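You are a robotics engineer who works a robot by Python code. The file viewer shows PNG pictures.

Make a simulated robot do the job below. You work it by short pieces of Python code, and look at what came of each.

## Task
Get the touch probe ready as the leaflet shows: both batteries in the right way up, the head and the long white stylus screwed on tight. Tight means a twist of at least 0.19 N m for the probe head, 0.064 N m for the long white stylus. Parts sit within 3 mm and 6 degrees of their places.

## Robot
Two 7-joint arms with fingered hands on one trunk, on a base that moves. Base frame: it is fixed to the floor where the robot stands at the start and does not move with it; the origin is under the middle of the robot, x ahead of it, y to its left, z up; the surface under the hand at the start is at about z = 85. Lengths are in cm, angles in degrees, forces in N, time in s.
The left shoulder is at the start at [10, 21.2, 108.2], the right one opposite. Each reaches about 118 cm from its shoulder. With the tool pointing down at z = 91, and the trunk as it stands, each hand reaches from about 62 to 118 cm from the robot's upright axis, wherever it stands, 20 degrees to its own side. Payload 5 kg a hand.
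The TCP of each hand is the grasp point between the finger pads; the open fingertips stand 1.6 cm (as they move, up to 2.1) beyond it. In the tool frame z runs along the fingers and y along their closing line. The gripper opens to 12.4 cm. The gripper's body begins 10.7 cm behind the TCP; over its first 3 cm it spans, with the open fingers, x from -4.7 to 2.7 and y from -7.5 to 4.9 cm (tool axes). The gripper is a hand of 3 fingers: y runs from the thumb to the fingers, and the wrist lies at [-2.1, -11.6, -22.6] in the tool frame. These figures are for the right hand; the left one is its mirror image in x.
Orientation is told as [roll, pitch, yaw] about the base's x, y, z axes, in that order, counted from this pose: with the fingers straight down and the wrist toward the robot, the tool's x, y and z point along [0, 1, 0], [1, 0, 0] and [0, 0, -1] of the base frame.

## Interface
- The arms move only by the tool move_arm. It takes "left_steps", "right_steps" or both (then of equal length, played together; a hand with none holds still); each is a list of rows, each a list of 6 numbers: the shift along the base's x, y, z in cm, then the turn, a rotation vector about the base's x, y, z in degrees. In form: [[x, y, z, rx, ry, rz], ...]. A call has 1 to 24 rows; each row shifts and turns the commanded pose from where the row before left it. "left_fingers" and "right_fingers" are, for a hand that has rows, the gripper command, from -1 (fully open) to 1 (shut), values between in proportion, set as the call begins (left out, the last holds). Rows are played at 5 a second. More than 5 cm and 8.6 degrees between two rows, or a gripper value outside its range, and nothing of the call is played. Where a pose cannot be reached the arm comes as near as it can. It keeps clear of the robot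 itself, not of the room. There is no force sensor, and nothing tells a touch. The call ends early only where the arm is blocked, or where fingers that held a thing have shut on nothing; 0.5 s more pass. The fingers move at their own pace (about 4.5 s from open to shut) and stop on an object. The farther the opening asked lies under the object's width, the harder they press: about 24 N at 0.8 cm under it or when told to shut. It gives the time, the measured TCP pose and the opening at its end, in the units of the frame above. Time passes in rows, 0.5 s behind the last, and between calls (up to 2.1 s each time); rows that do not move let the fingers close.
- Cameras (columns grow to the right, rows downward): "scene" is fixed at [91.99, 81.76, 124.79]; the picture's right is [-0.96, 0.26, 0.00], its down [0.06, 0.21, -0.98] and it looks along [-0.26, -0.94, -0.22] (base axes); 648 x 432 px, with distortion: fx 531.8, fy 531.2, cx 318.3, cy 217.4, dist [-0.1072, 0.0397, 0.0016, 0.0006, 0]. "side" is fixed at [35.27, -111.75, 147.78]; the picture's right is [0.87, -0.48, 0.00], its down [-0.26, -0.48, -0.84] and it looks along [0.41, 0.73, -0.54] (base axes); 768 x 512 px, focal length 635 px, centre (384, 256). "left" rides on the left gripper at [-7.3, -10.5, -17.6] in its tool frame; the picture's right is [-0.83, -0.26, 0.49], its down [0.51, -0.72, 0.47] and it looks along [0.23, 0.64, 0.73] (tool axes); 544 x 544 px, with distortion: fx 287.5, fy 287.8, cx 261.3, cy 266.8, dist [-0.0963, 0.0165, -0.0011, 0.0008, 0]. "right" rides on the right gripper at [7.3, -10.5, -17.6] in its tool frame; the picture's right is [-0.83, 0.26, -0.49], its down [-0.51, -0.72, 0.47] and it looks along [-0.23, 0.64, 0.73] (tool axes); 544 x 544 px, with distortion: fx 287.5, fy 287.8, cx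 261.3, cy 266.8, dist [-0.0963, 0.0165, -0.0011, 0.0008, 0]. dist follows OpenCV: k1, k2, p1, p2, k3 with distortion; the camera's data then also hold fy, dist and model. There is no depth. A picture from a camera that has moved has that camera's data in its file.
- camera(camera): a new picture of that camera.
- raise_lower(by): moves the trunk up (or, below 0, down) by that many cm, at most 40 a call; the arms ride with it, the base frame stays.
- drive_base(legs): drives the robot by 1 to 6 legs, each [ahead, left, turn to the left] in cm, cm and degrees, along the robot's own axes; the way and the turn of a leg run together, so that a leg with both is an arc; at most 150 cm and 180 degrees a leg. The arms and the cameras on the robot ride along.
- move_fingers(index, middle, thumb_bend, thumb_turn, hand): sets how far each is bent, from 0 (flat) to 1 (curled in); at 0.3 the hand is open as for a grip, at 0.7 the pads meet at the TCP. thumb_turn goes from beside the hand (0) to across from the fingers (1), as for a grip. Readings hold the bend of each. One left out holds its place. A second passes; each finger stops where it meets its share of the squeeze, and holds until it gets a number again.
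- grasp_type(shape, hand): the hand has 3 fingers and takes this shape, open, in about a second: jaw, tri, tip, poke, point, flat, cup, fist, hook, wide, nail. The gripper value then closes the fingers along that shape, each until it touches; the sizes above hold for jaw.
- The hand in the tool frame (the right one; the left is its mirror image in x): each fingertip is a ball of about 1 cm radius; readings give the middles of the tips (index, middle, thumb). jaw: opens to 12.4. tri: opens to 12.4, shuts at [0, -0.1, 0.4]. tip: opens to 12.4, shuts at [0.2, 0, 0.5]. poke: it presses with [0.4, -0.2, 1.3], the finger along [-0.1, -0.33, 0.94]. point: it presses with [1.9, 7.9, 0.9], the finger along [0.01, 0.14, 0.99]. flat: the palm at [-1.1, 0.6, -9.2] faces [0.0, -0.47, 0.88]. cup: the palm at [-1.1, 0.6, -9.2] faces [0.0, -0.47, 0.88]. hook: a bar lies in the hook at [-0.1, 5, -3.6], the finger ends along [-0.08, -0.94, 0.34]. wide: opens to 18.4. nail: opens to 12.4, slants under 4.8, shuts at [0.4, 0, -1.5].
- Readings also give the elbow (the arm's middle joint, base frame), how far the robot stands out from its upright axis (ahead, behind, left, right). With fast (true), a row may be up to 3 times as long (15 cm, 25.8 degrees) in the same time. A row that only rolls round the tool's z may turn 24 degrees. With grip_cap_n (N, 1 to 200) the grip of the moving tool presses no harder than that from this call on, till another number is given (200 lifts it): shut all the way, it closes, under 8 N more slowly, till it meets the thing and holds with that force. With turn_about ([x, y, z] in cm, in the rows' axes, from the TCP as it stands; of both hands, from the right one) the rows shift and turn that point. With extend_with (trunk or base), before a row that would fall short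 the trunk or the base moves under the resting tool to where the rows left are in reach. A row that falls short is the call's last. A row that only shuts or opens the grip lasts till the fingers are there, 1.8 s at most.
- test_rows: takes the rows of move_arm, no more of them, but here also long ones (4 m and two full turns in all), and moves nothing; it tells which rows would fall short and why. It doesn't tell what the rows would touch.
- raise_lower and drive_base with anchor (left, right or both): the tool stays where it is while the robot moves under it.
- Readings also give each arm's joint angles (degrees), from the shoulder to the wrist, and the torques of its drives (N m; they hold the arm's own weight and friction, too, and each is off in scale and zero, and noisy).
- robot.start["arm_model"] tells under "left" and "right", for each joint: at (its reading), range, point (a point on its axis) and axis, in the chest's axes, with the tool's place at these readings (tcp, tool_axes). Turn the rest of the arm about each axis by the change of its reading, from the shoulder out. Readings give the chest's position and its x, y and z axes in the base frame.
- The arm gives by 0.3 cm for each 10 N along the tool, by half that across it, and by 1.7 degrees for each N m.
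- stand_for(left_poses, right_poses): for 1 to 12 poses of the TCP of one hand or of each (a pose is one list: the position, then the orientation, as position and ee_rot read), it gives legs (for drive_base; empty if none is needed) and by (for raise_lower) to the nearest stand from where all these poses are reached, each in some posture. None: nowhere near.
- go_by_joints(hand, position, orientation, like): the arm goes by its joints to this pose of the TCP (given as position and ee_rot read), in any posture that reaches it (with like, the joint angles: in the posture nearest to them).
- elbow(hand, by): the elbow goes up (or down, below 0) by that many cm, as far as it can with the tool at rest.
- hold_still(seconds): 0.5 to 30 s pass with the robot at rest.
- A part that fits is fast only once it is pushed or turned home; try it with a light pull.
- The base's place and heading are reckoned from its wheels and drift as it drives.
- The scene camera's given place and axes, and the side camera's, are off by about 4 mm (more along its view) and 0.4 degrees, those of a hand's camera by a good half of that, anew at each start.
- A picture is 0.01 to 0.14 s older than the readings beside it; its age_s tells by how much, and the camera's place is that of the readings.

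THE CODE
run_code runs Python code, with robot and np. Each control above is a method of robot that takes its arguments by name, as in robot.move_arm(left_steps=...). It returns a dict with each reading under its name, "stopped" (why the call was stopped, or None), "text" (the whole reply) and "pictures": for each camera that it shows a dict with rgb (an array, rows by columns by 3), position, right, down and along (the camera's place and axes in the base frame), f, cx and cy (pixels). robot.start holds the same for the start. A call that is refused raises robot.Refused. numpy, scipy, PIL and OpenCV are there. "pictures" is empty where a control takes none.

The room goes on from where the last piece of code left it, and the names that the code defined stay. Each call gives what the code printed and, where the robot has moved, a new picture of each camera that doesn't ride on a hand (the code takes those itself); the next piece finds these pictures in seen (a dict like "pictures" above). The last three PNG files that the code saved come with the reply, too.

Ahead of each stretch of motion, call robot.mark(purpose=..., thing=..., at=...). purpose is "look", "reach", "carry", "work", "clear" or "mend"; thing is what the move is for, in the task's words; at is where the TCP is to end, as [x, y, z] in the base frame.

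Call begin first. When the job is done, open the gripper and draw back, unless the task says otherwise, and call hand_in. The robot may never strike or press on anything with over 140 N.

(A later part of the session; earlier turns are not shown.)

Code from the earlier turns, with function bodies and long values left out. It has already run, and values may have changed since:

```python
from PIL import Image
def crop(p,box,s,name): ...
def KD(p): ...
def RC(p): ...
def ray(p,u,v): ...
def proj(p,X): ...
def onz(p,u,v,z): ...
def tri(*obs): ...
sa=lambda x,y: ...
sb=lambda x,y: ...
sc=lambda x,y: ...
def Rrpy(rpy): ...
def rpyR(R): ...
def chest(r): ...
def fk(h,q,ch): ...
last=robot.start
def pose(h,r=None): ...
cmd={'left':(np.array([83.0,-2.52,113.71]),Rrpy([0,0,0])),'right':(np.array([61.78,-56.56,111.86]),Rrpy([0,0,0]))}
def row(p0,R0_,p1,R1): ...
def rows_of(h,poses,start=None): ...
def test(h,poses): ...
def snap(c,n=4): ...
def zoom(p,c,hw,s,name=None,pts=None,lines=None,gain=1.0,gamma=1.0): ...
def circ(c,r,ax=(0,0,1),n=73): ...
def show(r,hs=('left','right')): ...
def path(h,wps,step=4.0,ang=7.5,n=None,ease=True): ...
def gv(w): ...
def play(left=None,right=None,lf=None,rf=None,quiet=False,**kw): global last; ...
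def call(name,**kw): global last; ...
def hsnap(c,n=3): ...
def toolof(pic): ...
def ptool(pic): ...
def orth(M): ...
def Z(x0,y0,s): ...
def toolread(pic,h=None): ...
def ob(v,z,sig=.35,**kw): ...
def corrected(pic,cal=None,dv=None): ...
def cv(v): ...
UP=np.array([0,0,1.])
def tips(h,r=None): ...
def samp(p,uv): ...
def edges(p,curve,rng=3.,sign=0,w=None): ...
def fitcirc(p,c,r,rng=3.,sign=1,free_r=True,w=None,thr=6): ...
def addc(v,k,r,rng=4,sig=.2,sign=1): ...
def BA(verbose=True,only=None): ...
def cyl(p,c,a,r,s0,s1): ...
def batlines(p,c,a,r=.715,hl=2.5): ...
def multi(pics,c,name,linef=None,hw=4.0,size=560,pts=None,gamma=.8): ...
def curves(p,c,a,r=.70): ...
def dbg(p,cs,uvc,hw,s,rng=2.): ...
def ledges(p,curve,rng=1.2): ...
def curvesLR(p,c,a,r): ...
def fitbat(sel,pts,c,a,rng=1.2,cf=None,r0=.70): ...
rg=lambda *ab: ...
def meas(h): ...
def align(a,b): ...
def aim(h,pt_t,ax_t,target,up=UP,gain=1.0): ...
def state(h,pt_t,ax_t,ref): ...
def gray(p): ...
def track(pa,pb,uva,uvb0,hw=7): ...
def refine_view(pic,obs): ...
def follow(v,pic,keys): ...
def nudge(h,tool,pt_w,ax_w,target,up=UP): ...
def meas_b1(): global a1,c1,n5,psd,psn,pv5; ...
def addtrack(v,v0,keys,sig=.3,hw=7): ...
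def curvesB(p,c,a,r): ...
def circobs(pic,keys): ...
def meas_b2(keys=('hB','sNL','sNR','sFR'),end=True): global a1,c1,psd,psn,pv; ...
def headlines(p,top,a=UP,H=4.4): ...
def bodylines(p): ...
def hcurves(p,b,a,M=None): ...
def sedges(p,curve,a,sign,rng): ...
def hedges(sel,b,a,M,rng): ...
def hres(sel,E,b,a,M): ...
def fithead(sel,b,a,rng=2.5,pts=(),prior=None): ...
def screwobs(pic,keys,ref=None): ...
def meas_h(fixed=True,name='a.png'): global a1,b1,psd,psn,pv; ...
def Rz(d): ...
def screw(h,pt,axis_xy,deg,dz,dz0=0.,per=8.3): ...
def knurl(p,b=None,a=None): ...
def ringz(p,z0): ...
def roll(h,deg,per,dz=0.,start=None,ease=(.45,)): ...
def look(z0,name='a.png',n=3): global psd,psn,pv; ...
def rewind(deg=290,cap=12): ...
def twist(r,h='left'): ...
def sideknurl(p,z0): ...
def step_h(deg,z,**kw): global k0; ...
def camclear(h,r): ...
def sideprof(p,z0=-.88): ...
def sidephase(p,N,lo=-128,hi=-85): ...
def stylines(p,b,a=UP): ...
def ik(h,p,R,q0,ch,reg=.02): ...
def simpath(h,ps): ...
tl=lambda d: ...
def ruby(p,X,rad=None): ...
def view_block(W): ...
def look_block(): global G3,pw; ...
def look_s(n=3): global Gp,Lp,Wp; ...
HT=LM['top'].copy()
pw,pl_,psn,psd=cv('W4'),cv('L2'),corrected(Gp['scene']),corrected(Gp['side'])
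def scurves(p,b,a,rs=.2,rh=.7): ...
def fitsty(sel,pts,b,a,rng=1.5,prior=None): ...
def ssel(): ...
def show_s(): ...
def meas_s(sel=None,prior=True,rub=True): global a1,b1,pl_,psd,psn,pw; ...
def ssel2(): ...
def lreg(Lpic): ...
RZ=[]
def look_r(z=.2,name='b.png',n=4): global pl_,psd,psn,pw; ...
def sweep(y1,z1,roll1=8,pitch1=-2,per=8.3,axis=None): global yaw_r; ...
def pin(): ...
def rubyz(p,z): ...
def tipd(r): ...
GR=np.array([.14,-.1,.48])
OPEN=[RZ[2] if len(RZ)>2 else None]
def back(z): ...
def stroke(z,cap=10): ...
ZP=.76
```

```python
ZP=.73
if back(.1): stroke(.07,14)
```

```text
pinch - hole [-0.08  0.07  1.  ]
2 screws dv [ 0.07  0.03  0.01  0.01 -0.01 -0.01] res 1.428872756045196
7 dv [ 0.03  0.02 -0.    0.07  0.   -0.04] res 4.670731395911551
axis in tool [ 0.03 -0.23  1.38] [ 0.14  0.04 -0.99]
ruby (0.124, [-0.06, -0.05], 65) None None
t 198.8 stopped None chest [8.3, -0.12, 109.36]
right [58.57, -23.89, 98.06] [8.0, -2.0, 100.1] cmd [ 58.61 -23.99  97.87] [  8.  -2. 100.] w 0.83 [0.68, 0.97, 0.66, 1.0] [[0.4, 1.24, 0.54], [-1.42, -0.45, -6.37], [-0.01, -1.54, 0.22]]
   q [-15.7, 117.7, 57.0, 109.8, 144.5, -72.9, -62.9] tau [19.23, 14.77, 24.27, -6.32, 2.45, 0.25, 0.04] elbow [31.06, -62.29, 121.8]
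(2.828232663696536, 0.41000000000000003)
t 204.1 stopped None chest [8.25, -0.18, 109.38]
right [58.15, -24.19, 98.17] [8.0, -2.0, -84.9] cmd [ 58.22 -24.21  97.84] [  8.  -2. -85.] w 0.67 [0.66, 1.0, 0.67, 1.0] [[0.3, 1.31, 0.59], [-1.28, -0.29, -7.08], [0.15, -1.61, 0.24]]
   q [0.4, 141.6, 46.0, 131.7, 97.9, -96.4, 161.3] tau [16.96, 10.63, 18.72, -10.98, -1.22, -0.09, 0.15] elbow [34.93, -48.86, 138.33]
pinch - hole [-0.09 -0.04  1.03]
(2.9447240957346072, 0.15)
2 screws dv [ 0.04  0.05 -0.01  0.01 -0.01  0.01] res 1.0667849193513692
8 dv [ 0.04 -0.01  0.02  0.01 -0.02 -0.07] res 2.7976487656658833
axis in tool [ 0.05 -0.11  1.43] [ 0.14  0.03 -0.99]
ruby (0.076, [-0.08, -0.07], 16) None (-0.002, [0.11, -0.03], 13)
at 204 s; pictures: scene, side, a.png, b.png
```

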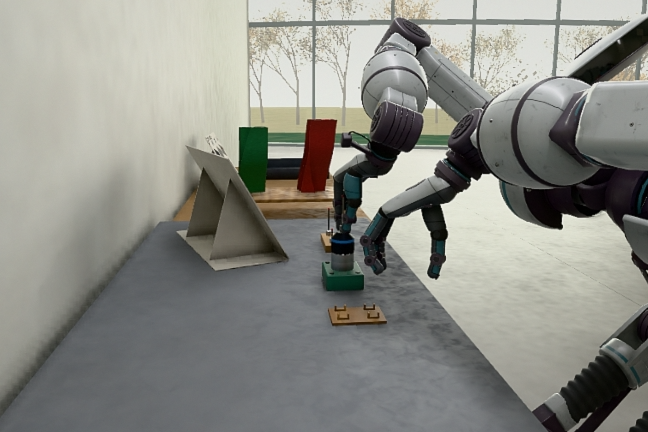

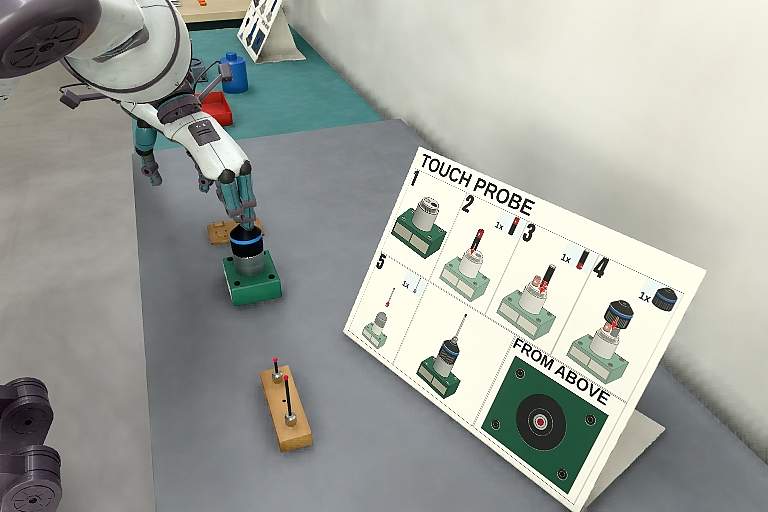

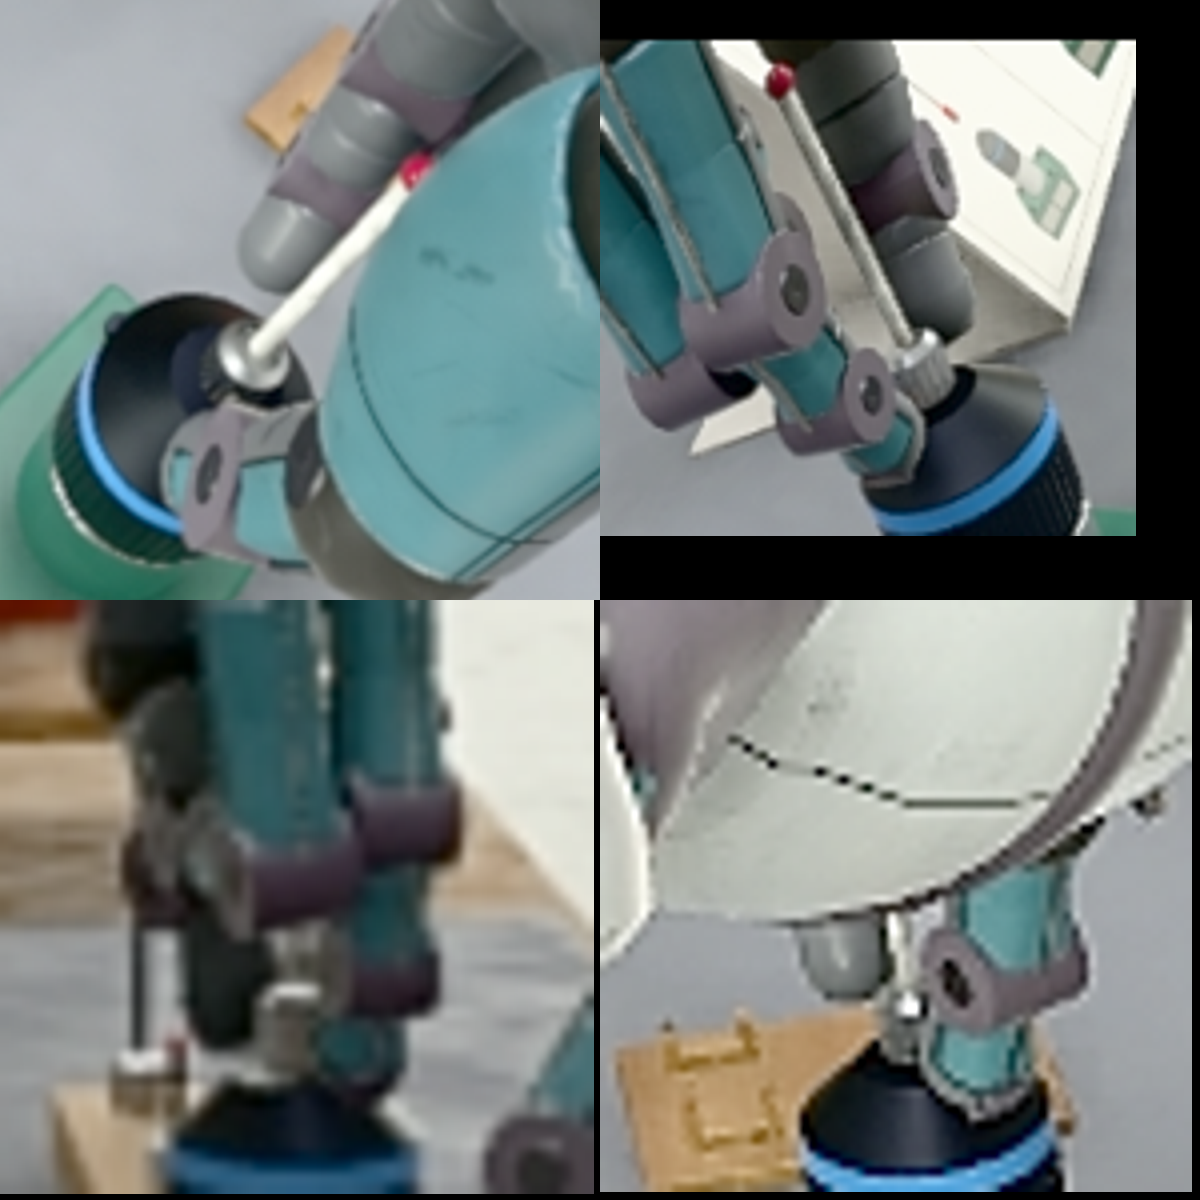

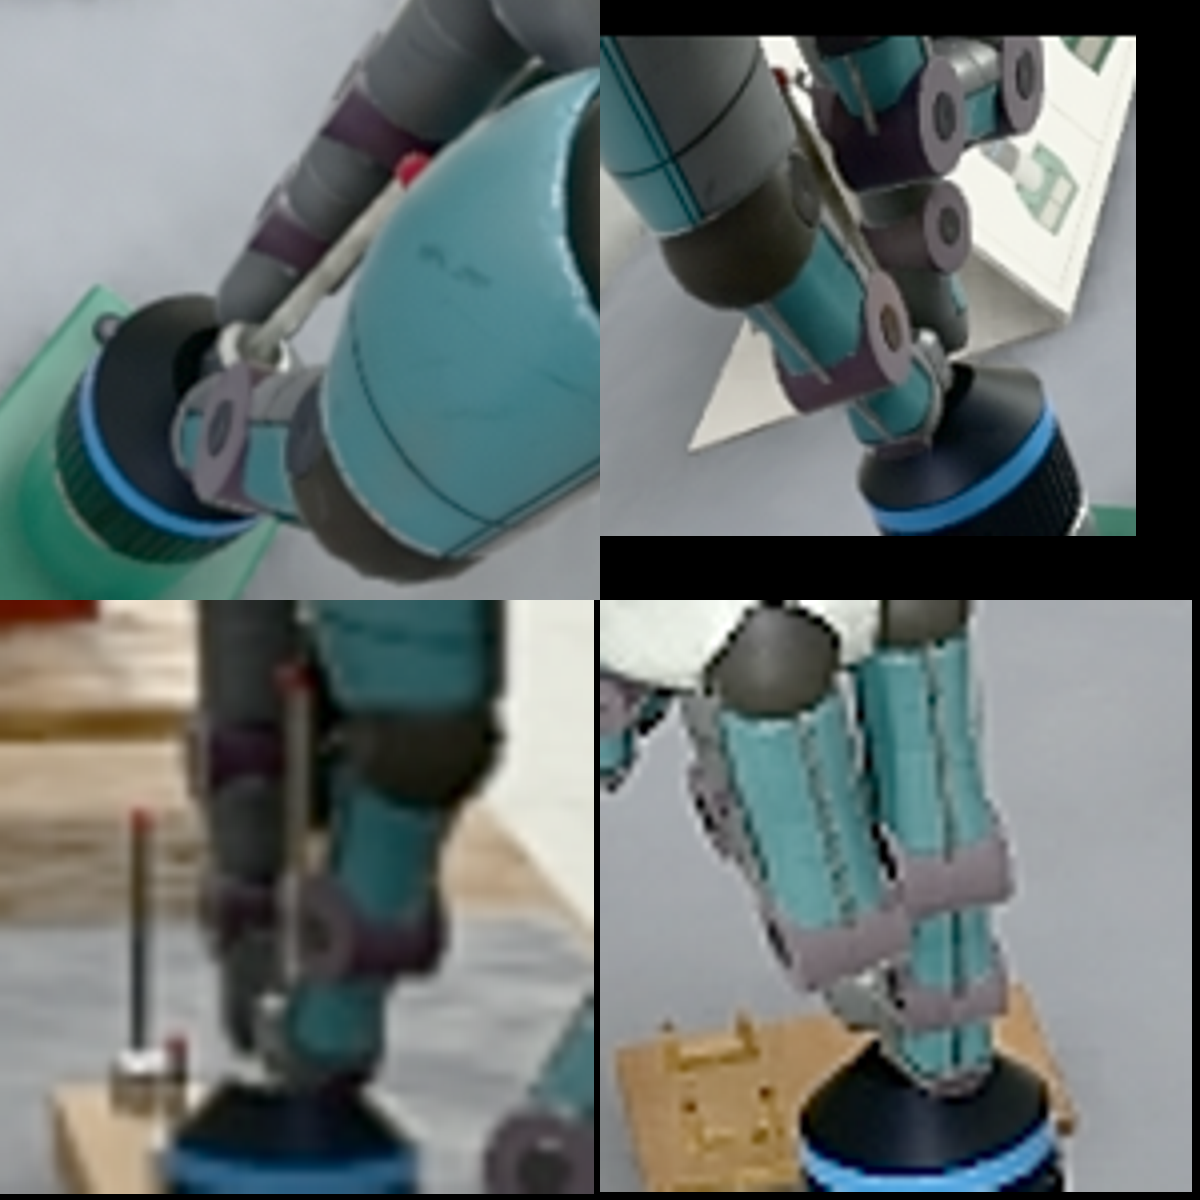

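```python
def unwrap(p,z0,rad=.7,half=70):
    b=HT+z0*UP;d=p['position']-b;az=np.arctan2(d[1],d[0]);t=az+np.radians(np.arange(-half,half,.5));zs=np.linspace(1.0,.1,60)
    X=b+np.stack([rad*np.cos(t)[None]+0*zs[:,None],rad*np.sin(t)[None]+0*zs[:,None],zs[:,None]+0*t[None]],-1)
    return samp(p,proj(p,X.reshape(-1,3)).reshape(60,-1,2))
def hubs(items,name):
    rows=[]
    for it in items:
        ims=[zoom(p,proj(p,HT+1.2*UP)[0],hw,s,gamma=.7) for p,hw,s in ((it[2],14,10),(it[4],10,14),(it[3],10,14),(it[5],20,7))]
        rows.append(np.vstack(ims))
    Image.fromarray(np.hstack(rows)).save(name)
SEG=[]
if back(.07):
    r=play(right=[cmd['right']],rf=1,grip_cap_n=14);d0=tipd(r);print(d0)
    if 2.55<d0[0]<3.3:
        for y in (30,-3):
            r=play(right=sweep(y,ZP-.02));pin();print(tipd(r));look_r(.05,'b.png');SEG.append(RZ[-1])
hubs(OPEN[-3:]+SEG,'c.png')
```

```text
pinch - hole [0.01 0.07 1.21]
2 screws dv [-0.01 -0.01 -0.01 -0.    0.    0.01] res 0.39567139736703894
7 dv [ 0.   -0.05 -0.01  0.05  0.01 -0.05] res 4.583833060913397
axis in tool [ 0.   -0.21  1.59] [ 0.14  0.04 -0.99]
ruby (0.068, [-0.05, -0.04], 58) None None
t 212.6 stopped None chest [8.35, 0.16, 109.44]
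right [58.56, -23.87, 98.16] [8.0, -2.2, 100.0] cmd [ 58.61 -23.99  97.87] [  8.  -2. 100.] w 0.91 [0.67, 0.96, 0.65, 1.0] [[0.4, 1.16, 0.49], [-1.41, -0.53, -6.31], [0.0, -1.69, 0.24]]
   q [-14.8, 117.8, 56.0, 109.9, 145.0, -72.7, -63.3] tau [18.24, 14.85, 24.59, -6.15, 2.19, 0.19, 0.13] elbow [30.61, -62.08, 122.25]
(2.8887713651308577, 0.4)
t 215.1 stopped None chest [8.35, 0.19, 109.49]
right [58.68, -24.22, 98.26] [8.2, -2.2, 29.7] cmd [ 58.6  -24.25  97.85] [ 8. -2. 30.] w 0.91 [0.68, 1.0, 0.65, 1.0] [[0.39, 1.05, 0.51], [-1.33, -0.23, -7.07], [-0.13, -1.69, 0.31]]
   q [7.4, 105.2, 40.1, 131.7, 98.1, -49.5, 26.3] tau [13.22, 19.25, 22.76, -7.28, 0.08, 0.96, 0.06] elbow [19.39, -66.59, 120.12]
pinch - hole [0.06 0.06 1.14]
(2.796068668684659, 0.52)
3 screws dv [-0.02 -0.   -0.02 -0.    0.01  0.01] res 0.48138591973858896
8 dv [-0.02 -0.06  0.02 -0.01  0.05 -0.07] res 3.226732119624624
axis in tool [-0.04 -0.21  1.53] [ 0.14  0.04 -0.99]
ruby (0.062, [0.02, 0.01], 85) (0.126, [-0.01, 0.0], 36) None
t 216.4 stopped None chest [8.48, -0.04, 109.49]
right [58.55, -24.16, 98.24] [8.1, -2.0, -3.2] cmd [ 58.49 -24.32  97.85] [ 8. -2. -3.] w 0.81 [0.67, 1.0, 0.66, 1.0] [[0.25, 1.15, 0.51], [-1.33, -0.23, -7.07], [-0.04, -1.62, 0.29]]
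   q [9.7, 110.0, 39.6, 139.9, 74.8, -61.9, 76.7] tau [12.64, 19.19, 20.73, -6.42, -0.02, 0.63, -0.02] elbow [20.51, -65.27, 123.33]
pinch - hole [0.07 0.08 1.12]
(2.7938145965686414, 0.29)
3 screws dv [-0.06 -0.02 -0.03 -0.02  0.02  0.04] res 1.21786052995203
8 dv [-0.01 -0.07 -0.05  0.01  0.08 -0.01] res 3.2522280456227293
axis in tool [-0.07 -0.14  1.49] [ 0.14  0.04 -0.99]
ruby (0.07, [0.04, 0.03], 77) (-0.334, [-0.64, 0.17], 4) (0.108, [-0.01, 0.0], 30)
at 216 s; pictures: scene, side, a.png, b.png, c.png
```

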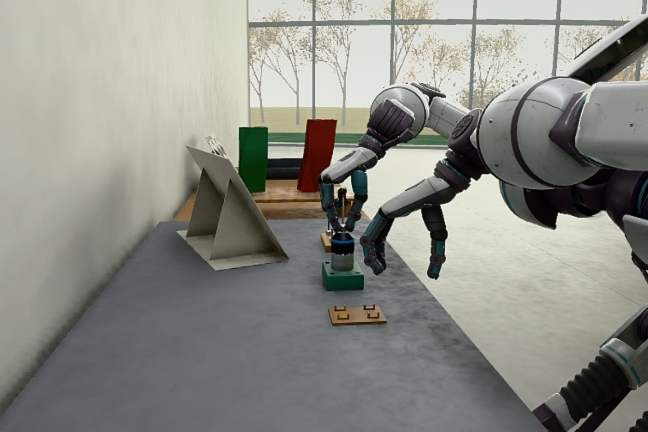

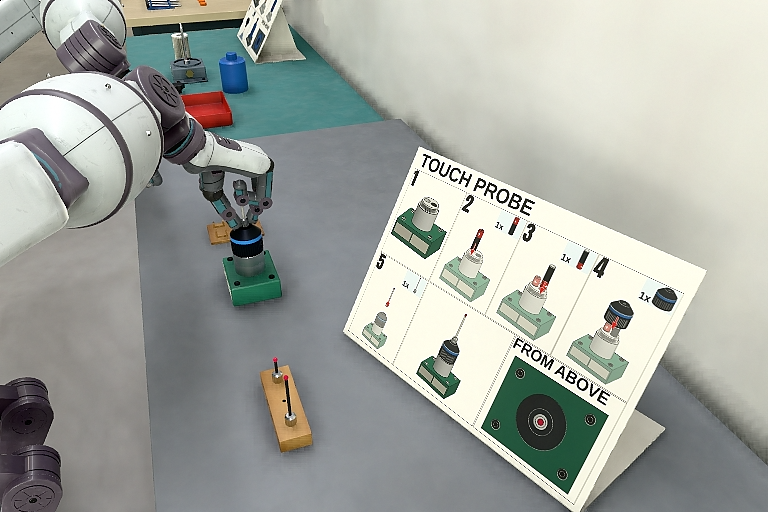

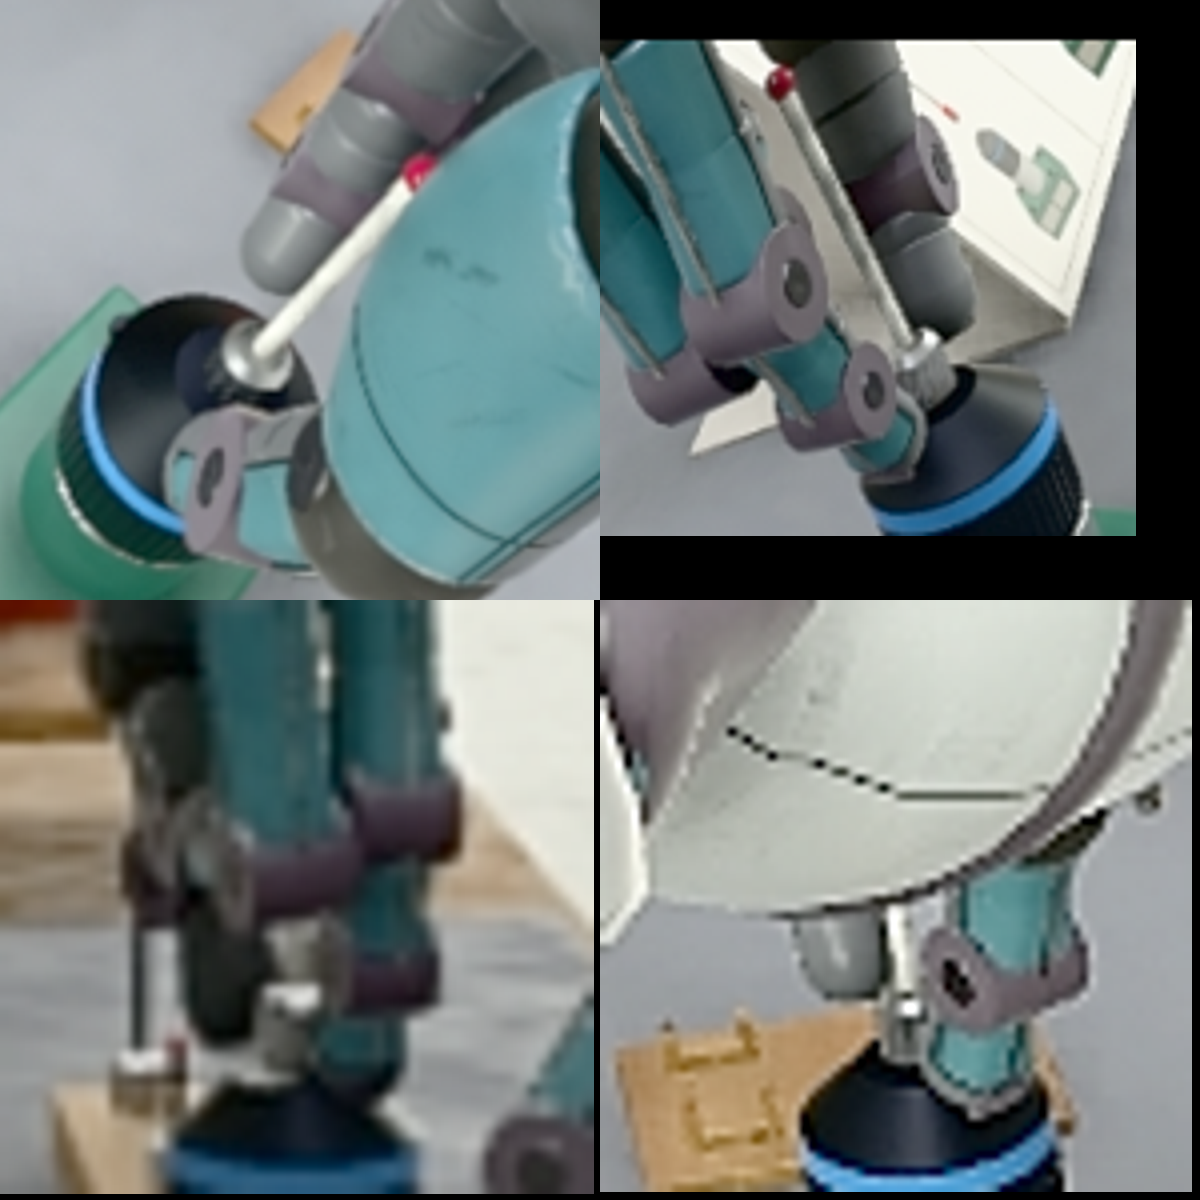

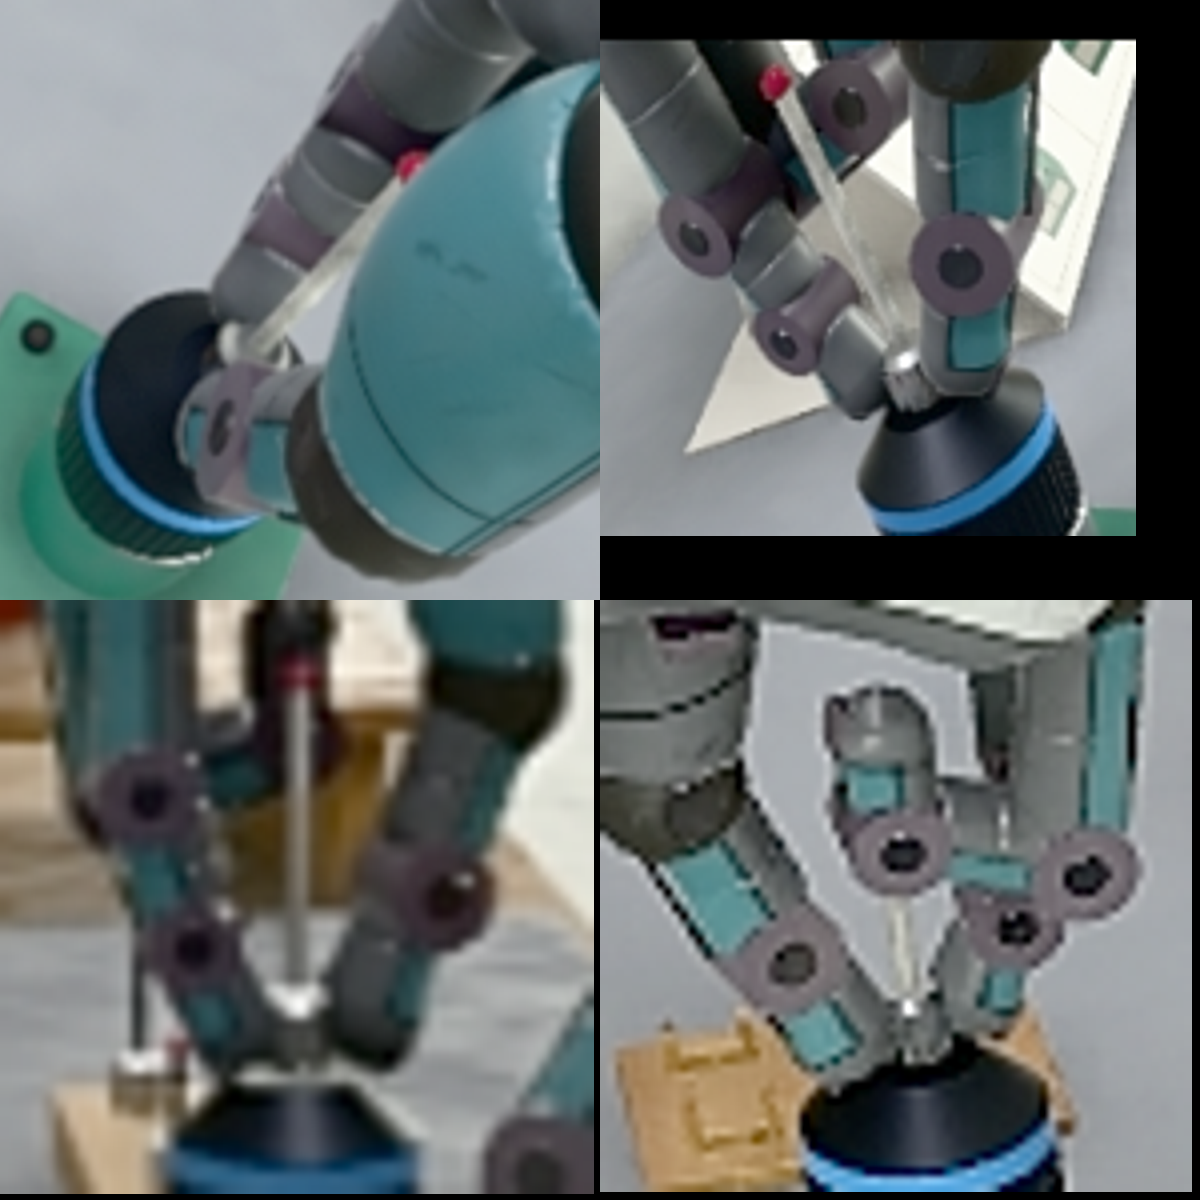

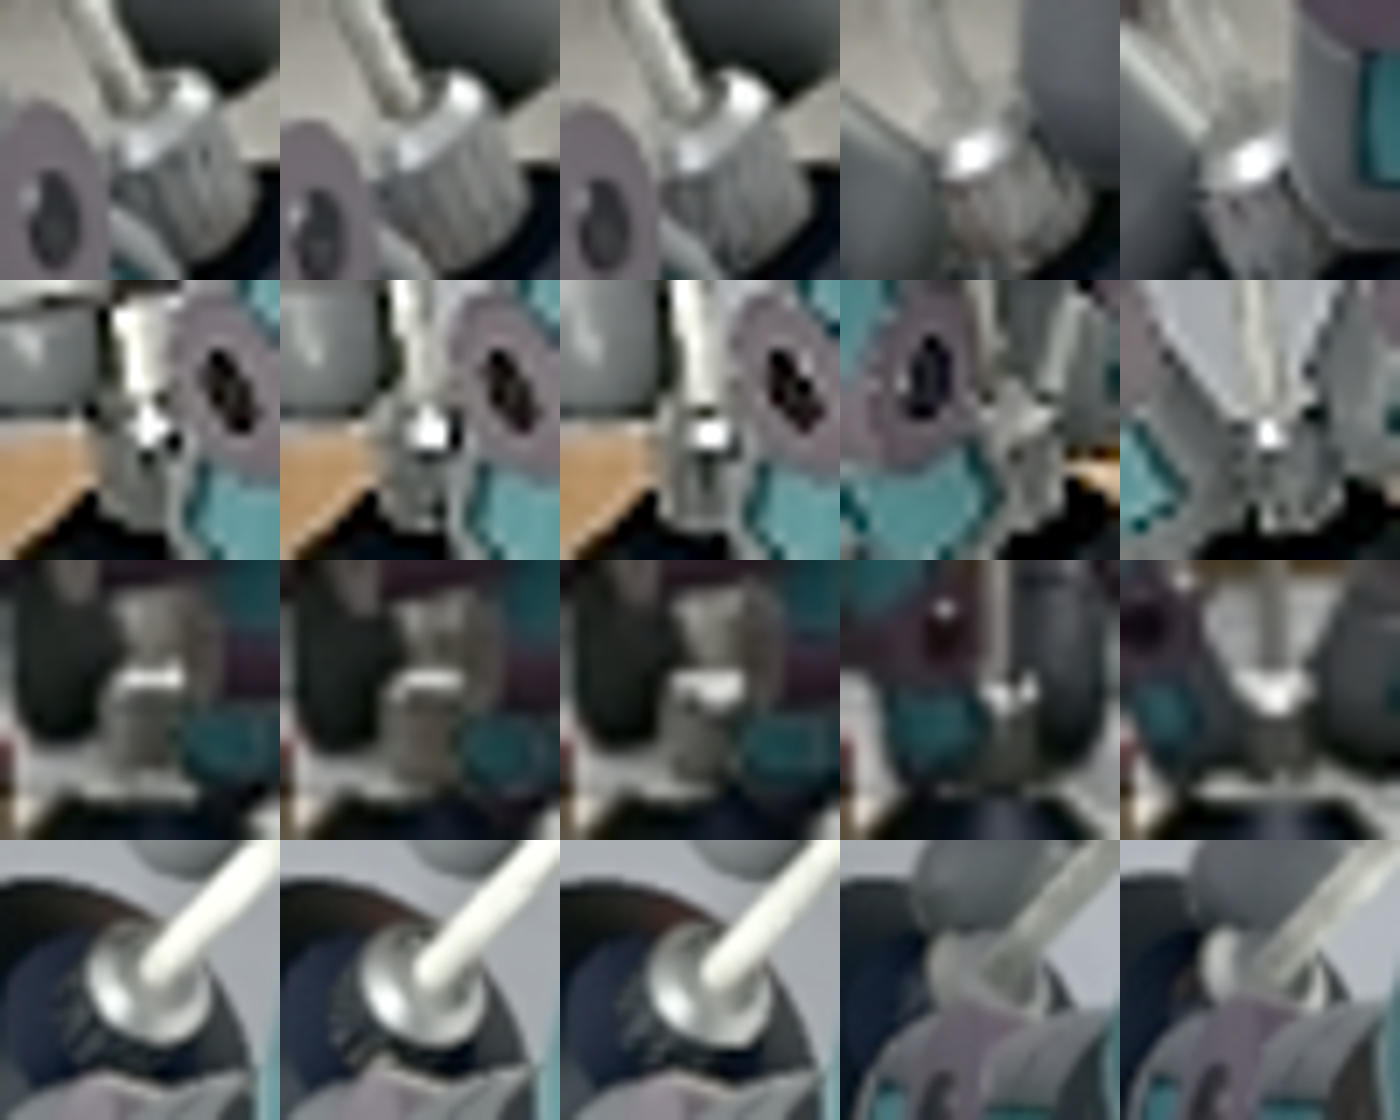

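```python
robot.mark(purpose='work',thing='long white stylus',at=[58.4,-24.1,98.0])
r=play(right=sweep(-85,ZP-.03));pin();print(tipd(r), r['right_joint torques'], r['stopped'])
look_r(0.06,'b.png',6)
hubs(RZ[-4:],'h.png')
for it in RZ[-8:]: print(it[0],[ (np.round(x,3).tolist() if not isinstance(x,tuple) else [np.round(y,3).tolist() for y in x]) for x in it[1]])
```

```text
t 218.9 stopped None chest [8.36, -0.16, 109.39]
right [58.25, -24.29, 98.23] [8.2, -2.0, -85.2] cmd [ 58.22 -24.21  97.84] [  8.  -2. -85.] w 0.95 [0.67, 1.0, 0.65, 1.0] [[0.25, 1.15, 0.51], [-1.33, -0.23, -7.07], [0.13, -1.52, 0.3]]
   q [1.5, 142.3, 44.8, 131.7, 98.4, -95.3, 161.4] tau [18.72, 9.44, 19.8, -9.87, -1.25, -0.87, 0.0] elbow [34.87, -48.31, 138.91]
pinch - hole [ 0.01 -0.12  1.1 ]
(2.680932673529867, 0.12) [18.72, 9.44, 19.8, -9.87, -1.25, -0.87, 0.0] None
2 screws dv [-0.02  0.08 -0.02  0.02  0.01  0.03] res 1.5120373973195063
8 dv [ 0.11  0.05 -0.03  0.05  0.   -0.02] res 2.3235592555115168
axis in tool [ 0.   -0.18  1.49] [ 0.14  0.03 -0.99]
ruby (0.026, [-0.07, -0.06], 20) None (-0.021, [0.03, -0.01], 18)
Traceback (most recent call last):
  File "code80", line 5, in <module>
    for it in RZ[-8:]: print(it[0],[ (np.round(x,3).tolist() if not isinstance(x,tuple) else [np.round(y,3).tolist() for y in x]) for x in it[1]])
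                                      ~~~~~~~~^^^^^
TypeError: unsupported operand type(s) for *: 'NoneType' and 'float'
at 219 s; pictures: scene, side, b.png, h.png
```

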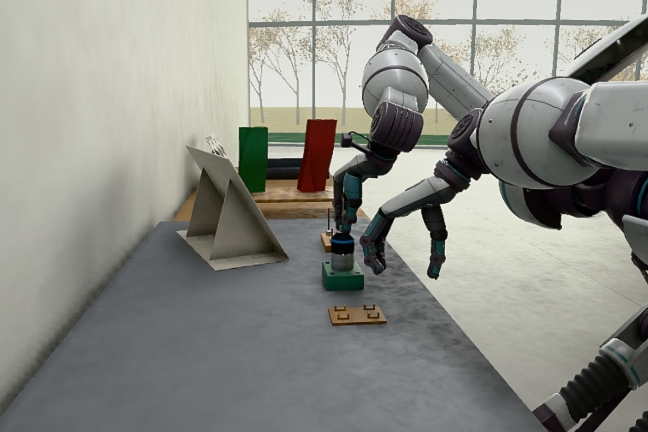

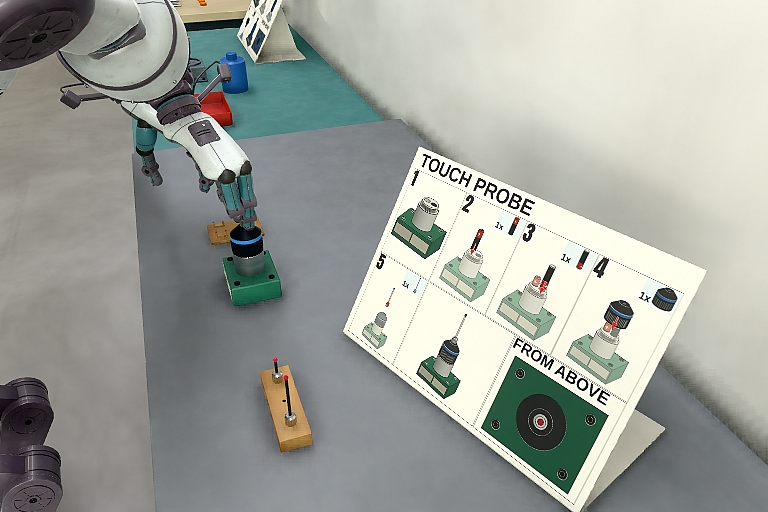

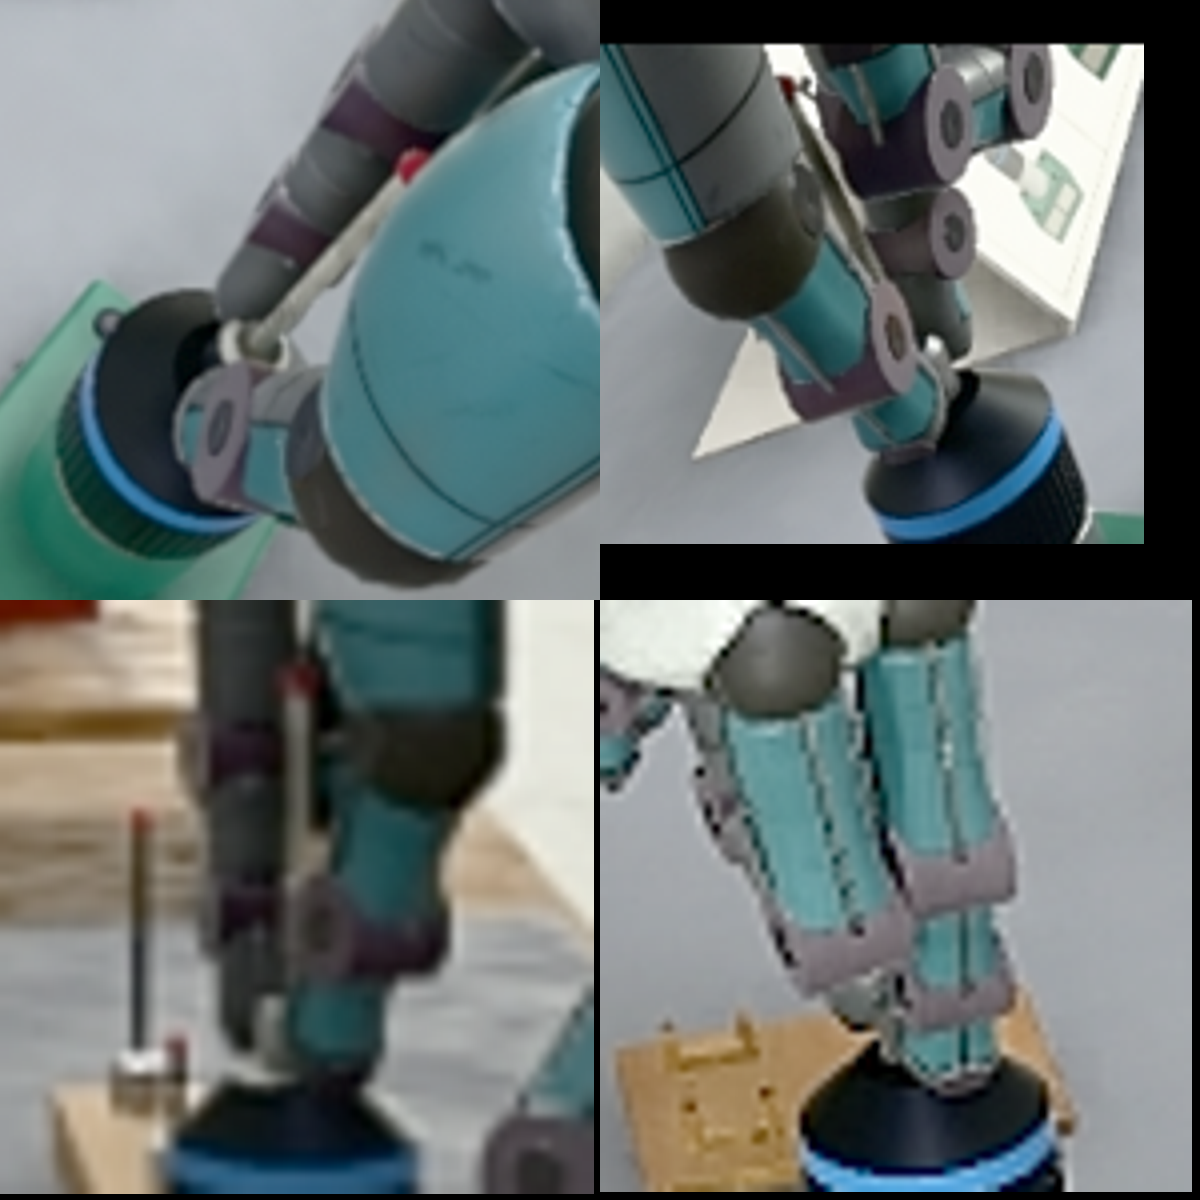

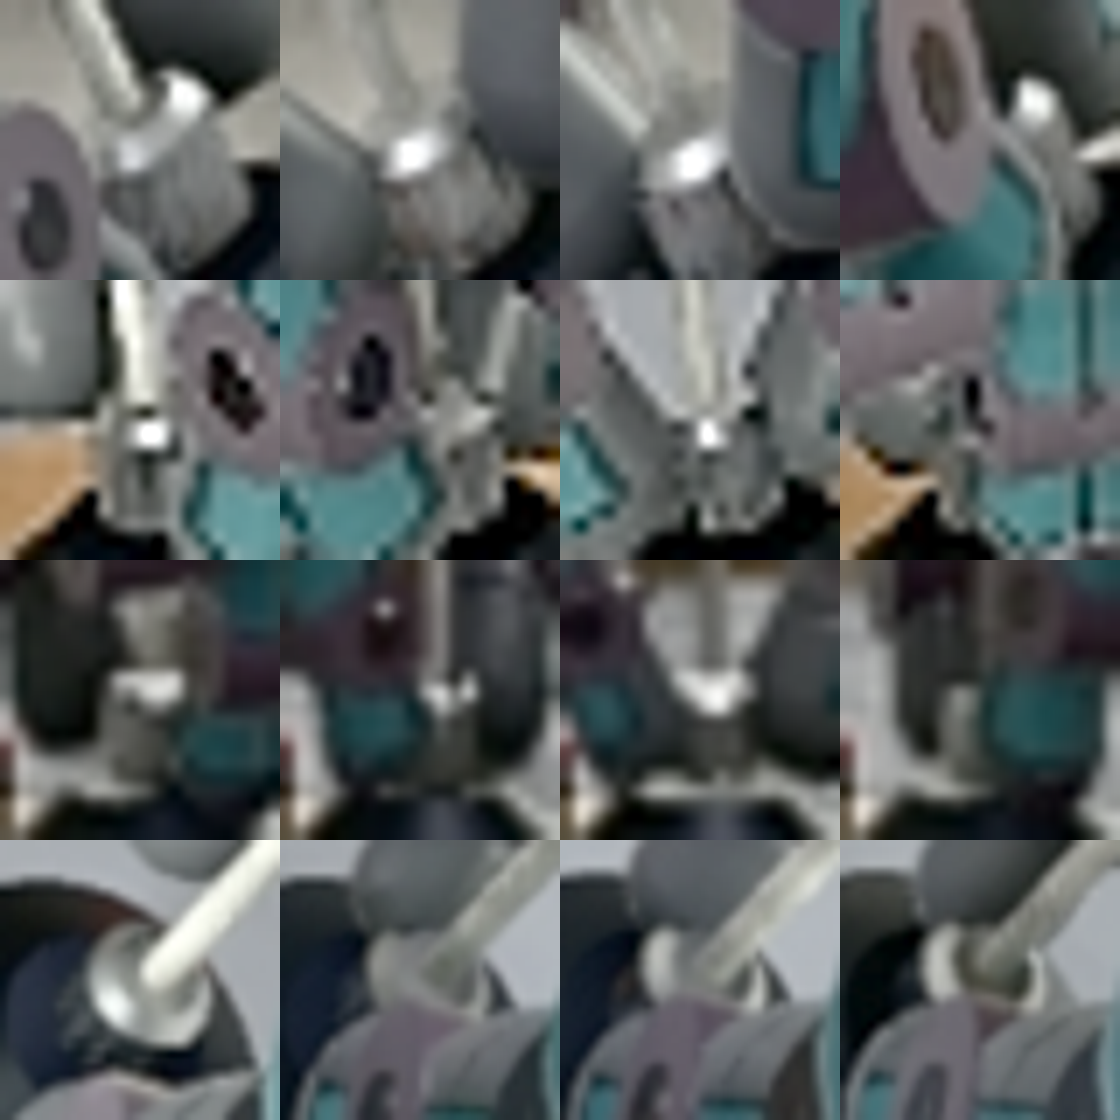

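```python
ok=back(0.04);print(ok)
for it in OPEN: print(it[0],it[1])
hubs(OPEN[-5:],'h.png')
```

```text
pinch - hole [ 0.14 -0.06  1.1 ]
2 screws dv [-0.    0.07  0.01  0.02  0.   -0.  ] res 1.3248187609468998
7 dv [0.01 0.06 0.01 0.03 0.02 0.01] res 4.149525903940798
axis in tool [ 0.13 -0.13  1.55] [ 0.14  0.04 -0.99]
ruby (0.035, [-0.03, -0.03], 56) None None
True
140.7 ((0.254, [-0.04, -0.03], 62), None, None)
154.6 ((0.226, [-0.05, -0.04], 71), None, None)
168.9 ((0.177, [-0.04, -0.03], 59), None, None)
182.9 ((0.125, [-0.04, -0.04], 57), None, None)
197.1 ((0.124, [-0.06, -0.05], 65), None, None)
211.1 ((0.068, [-0.05, -0.04], 58), None, None)
225.8 ((0.035, [-0.03, -0.03], 56), None, None)
at 226 s; pictures: scene, side, a.png, h.png
```

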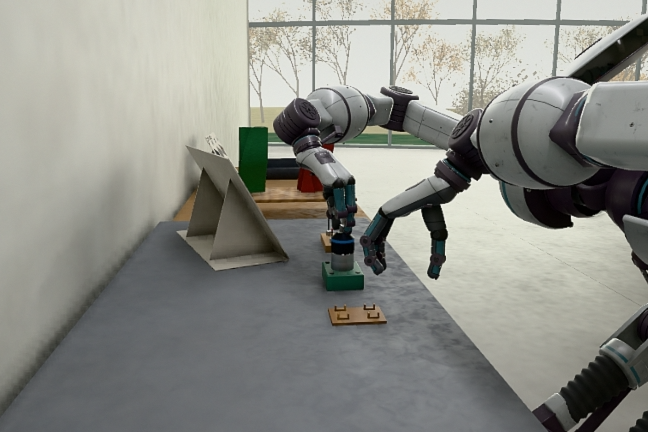

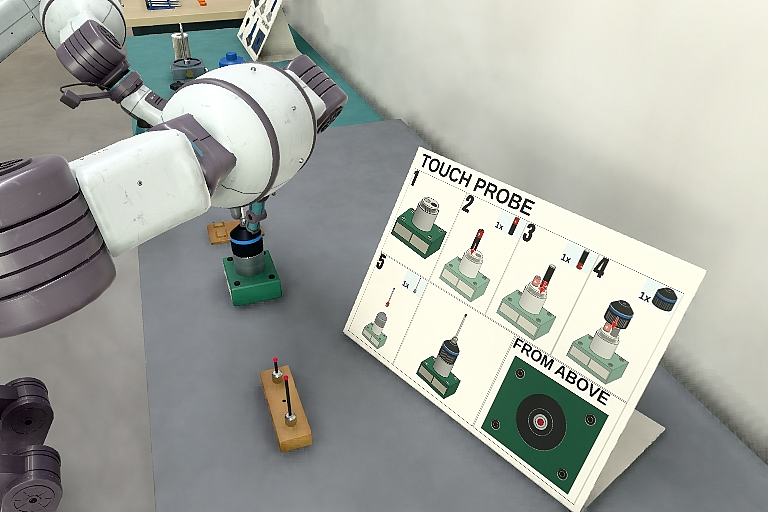

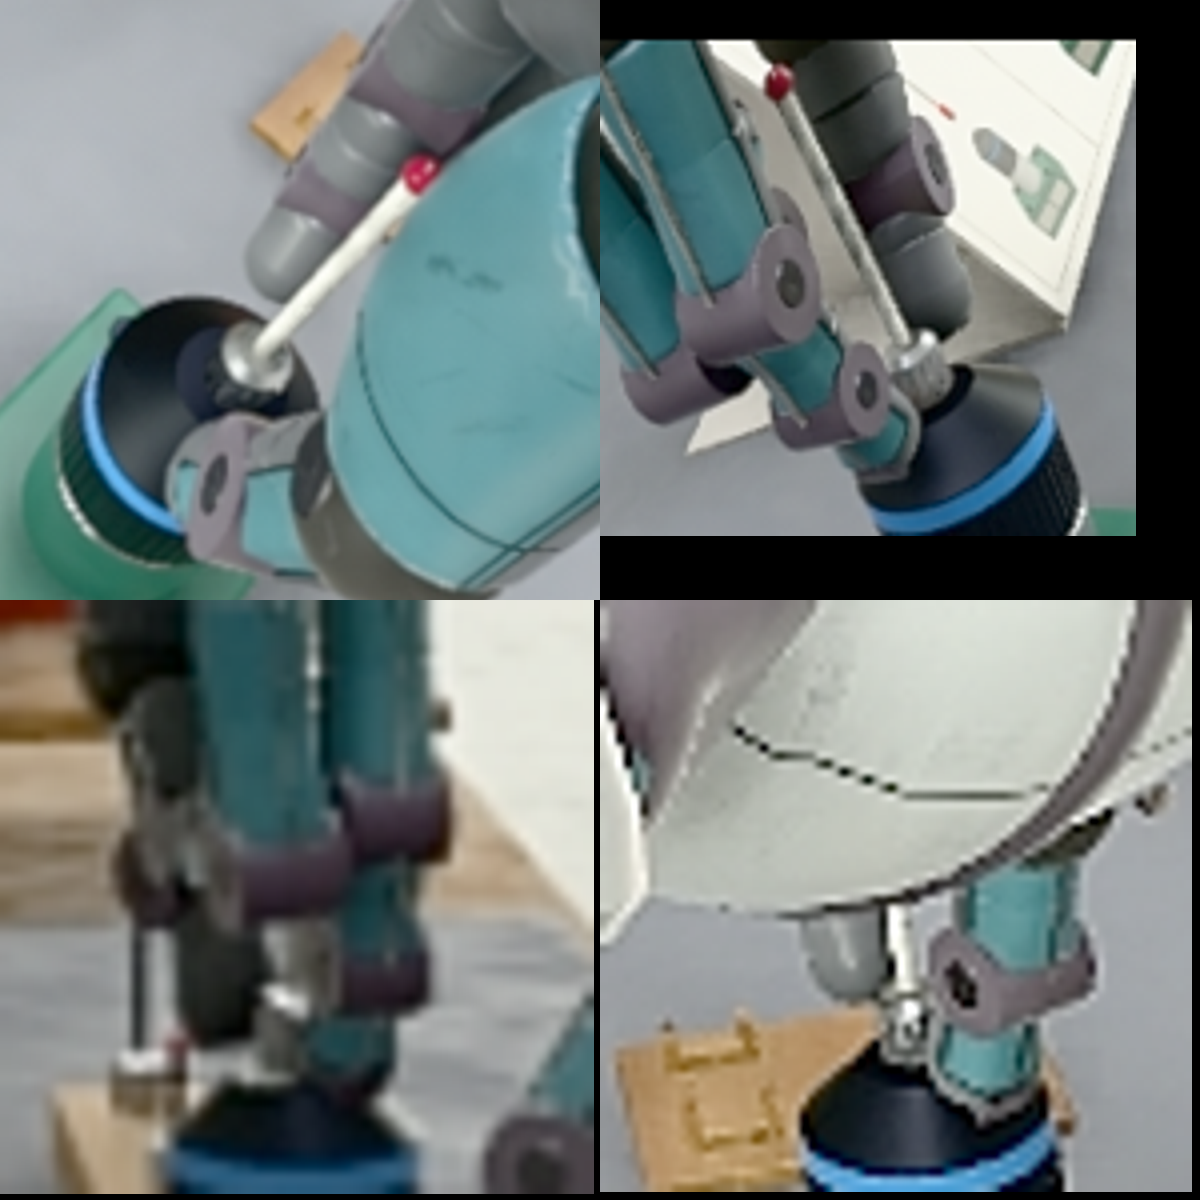

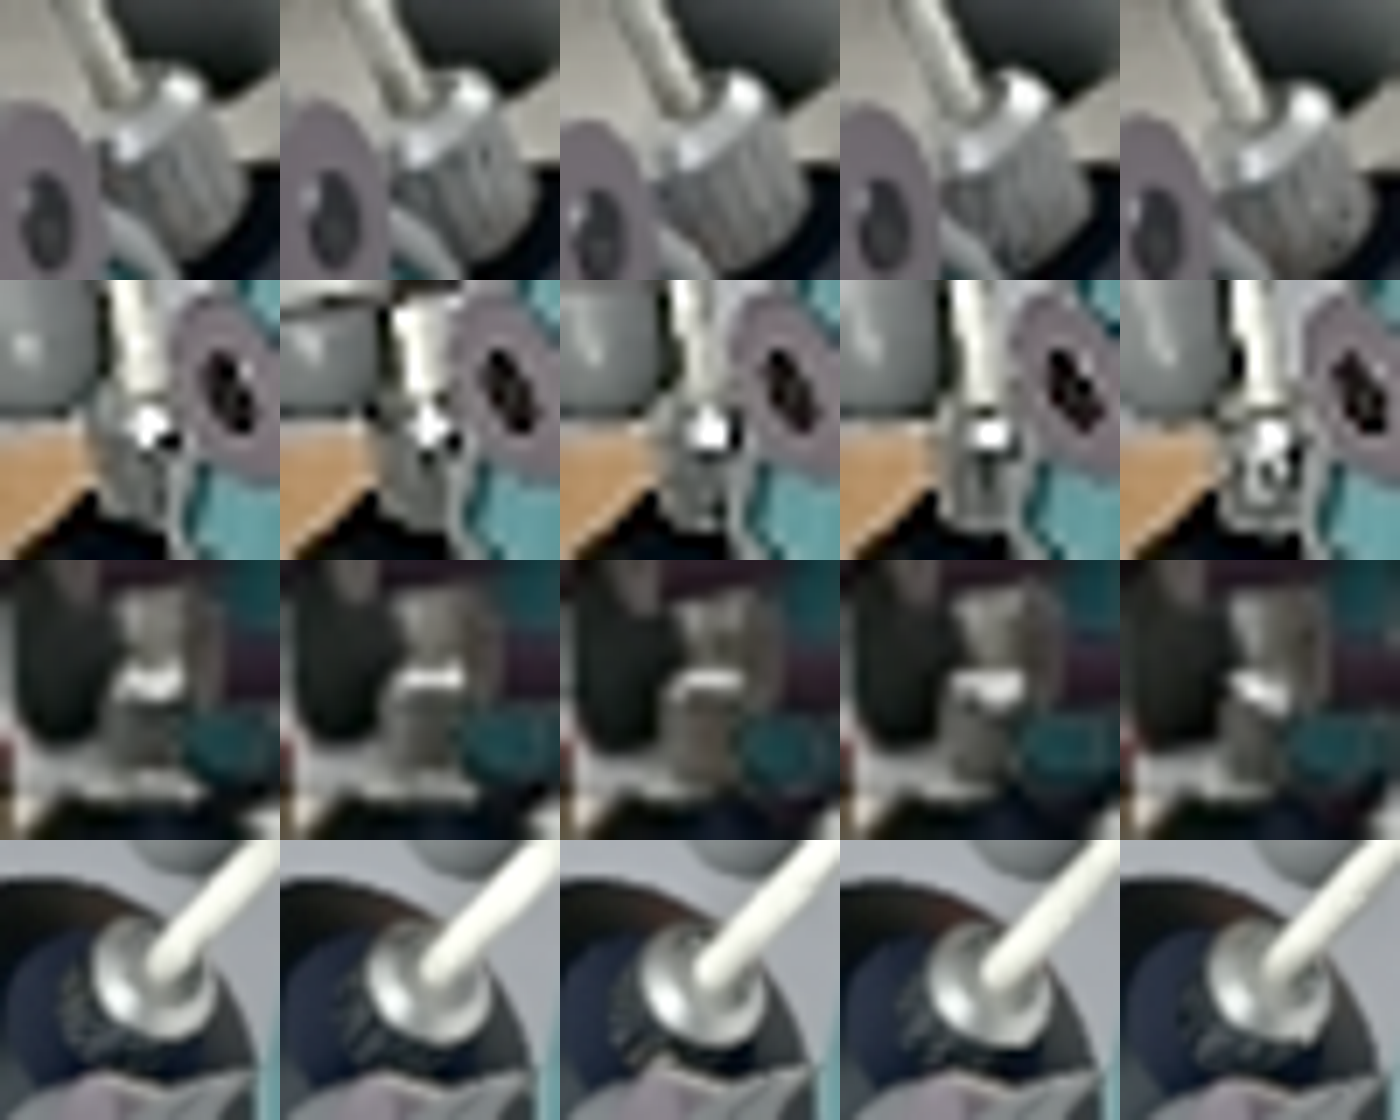

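```python
stroke(0.02,14)
print(last['right_joint torques'])
hubs(RZ[-4:],'h.png')
```

```text
t 227.3 stopped None chest [8.55, -0.0, 109.47]
right [58.69, -24.04, 98.22] [8.0, -2.1, 99.7] cmd [ 58.61 -23.99  97.87] [  8.  -2. 100.] w 0.72 [0.67, 0.97, 0.67, 1.0] [[0.23, 1.2, 0.53], [-1.33, -0.54, -6.43], [0.04, -1.59, 0.42]]
   q [-14.8, 117.8, 55.8, 109.8, 144.9, -72.5, -63.1] tau [19.08, 13.74, 24.63, -7.22, 2.22, 0.0, 0.17] elbow [30.57, -62.26, 122.19]
(2.7986246622224997, 0.19)
t 232.6 stopped None chest [8.57, -0.01, 109.45]
right [58.18, -24.21, 98.2] [8.0, -2.1, -84.8] cmd [ 58.22 -24.21  97.84] [  8.  -2. -85.] w 0.74 [0.67, 1.0, 0.67, 1.0] [[0.31, 1.28, 0.48], [-1.12, -0.31, -7.0], [0.26, -1.63, 0.43]]
   q [0.1, 141.2, 46.4, 132.0, 97.7, -96.9, 161.4] tau [17.4, 9.47, 18.29, -11.1, -1.05, -1.08, 0.08] elbow [34.98, -49.13, 138.0]
pinch - hole [-0.03 -0.03  1.05]
(2.91085897975151, 0.04999999999999999)
2 screws dv [-0.09  0.03 -0.    0.01  0.02  0.01] res 1.7543753080877906
8 dv [ 0.02  0.03 -0.01  0.02  0.04 -0.04] res 3.3193103997210947
axis in tool [ 0.12 -0.13  1.52] [ 0.14  0.04 -0.99]
ruby (-0.045, [-0.12, -0.1], 15) None (-0.06, [0.06, -0.02], 20)
[17.4, 9.47, 18.29, -11.1, -1.05, -1.08, 0.08]
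at 233 s; pictures: scene, side, b.png, h.png
```

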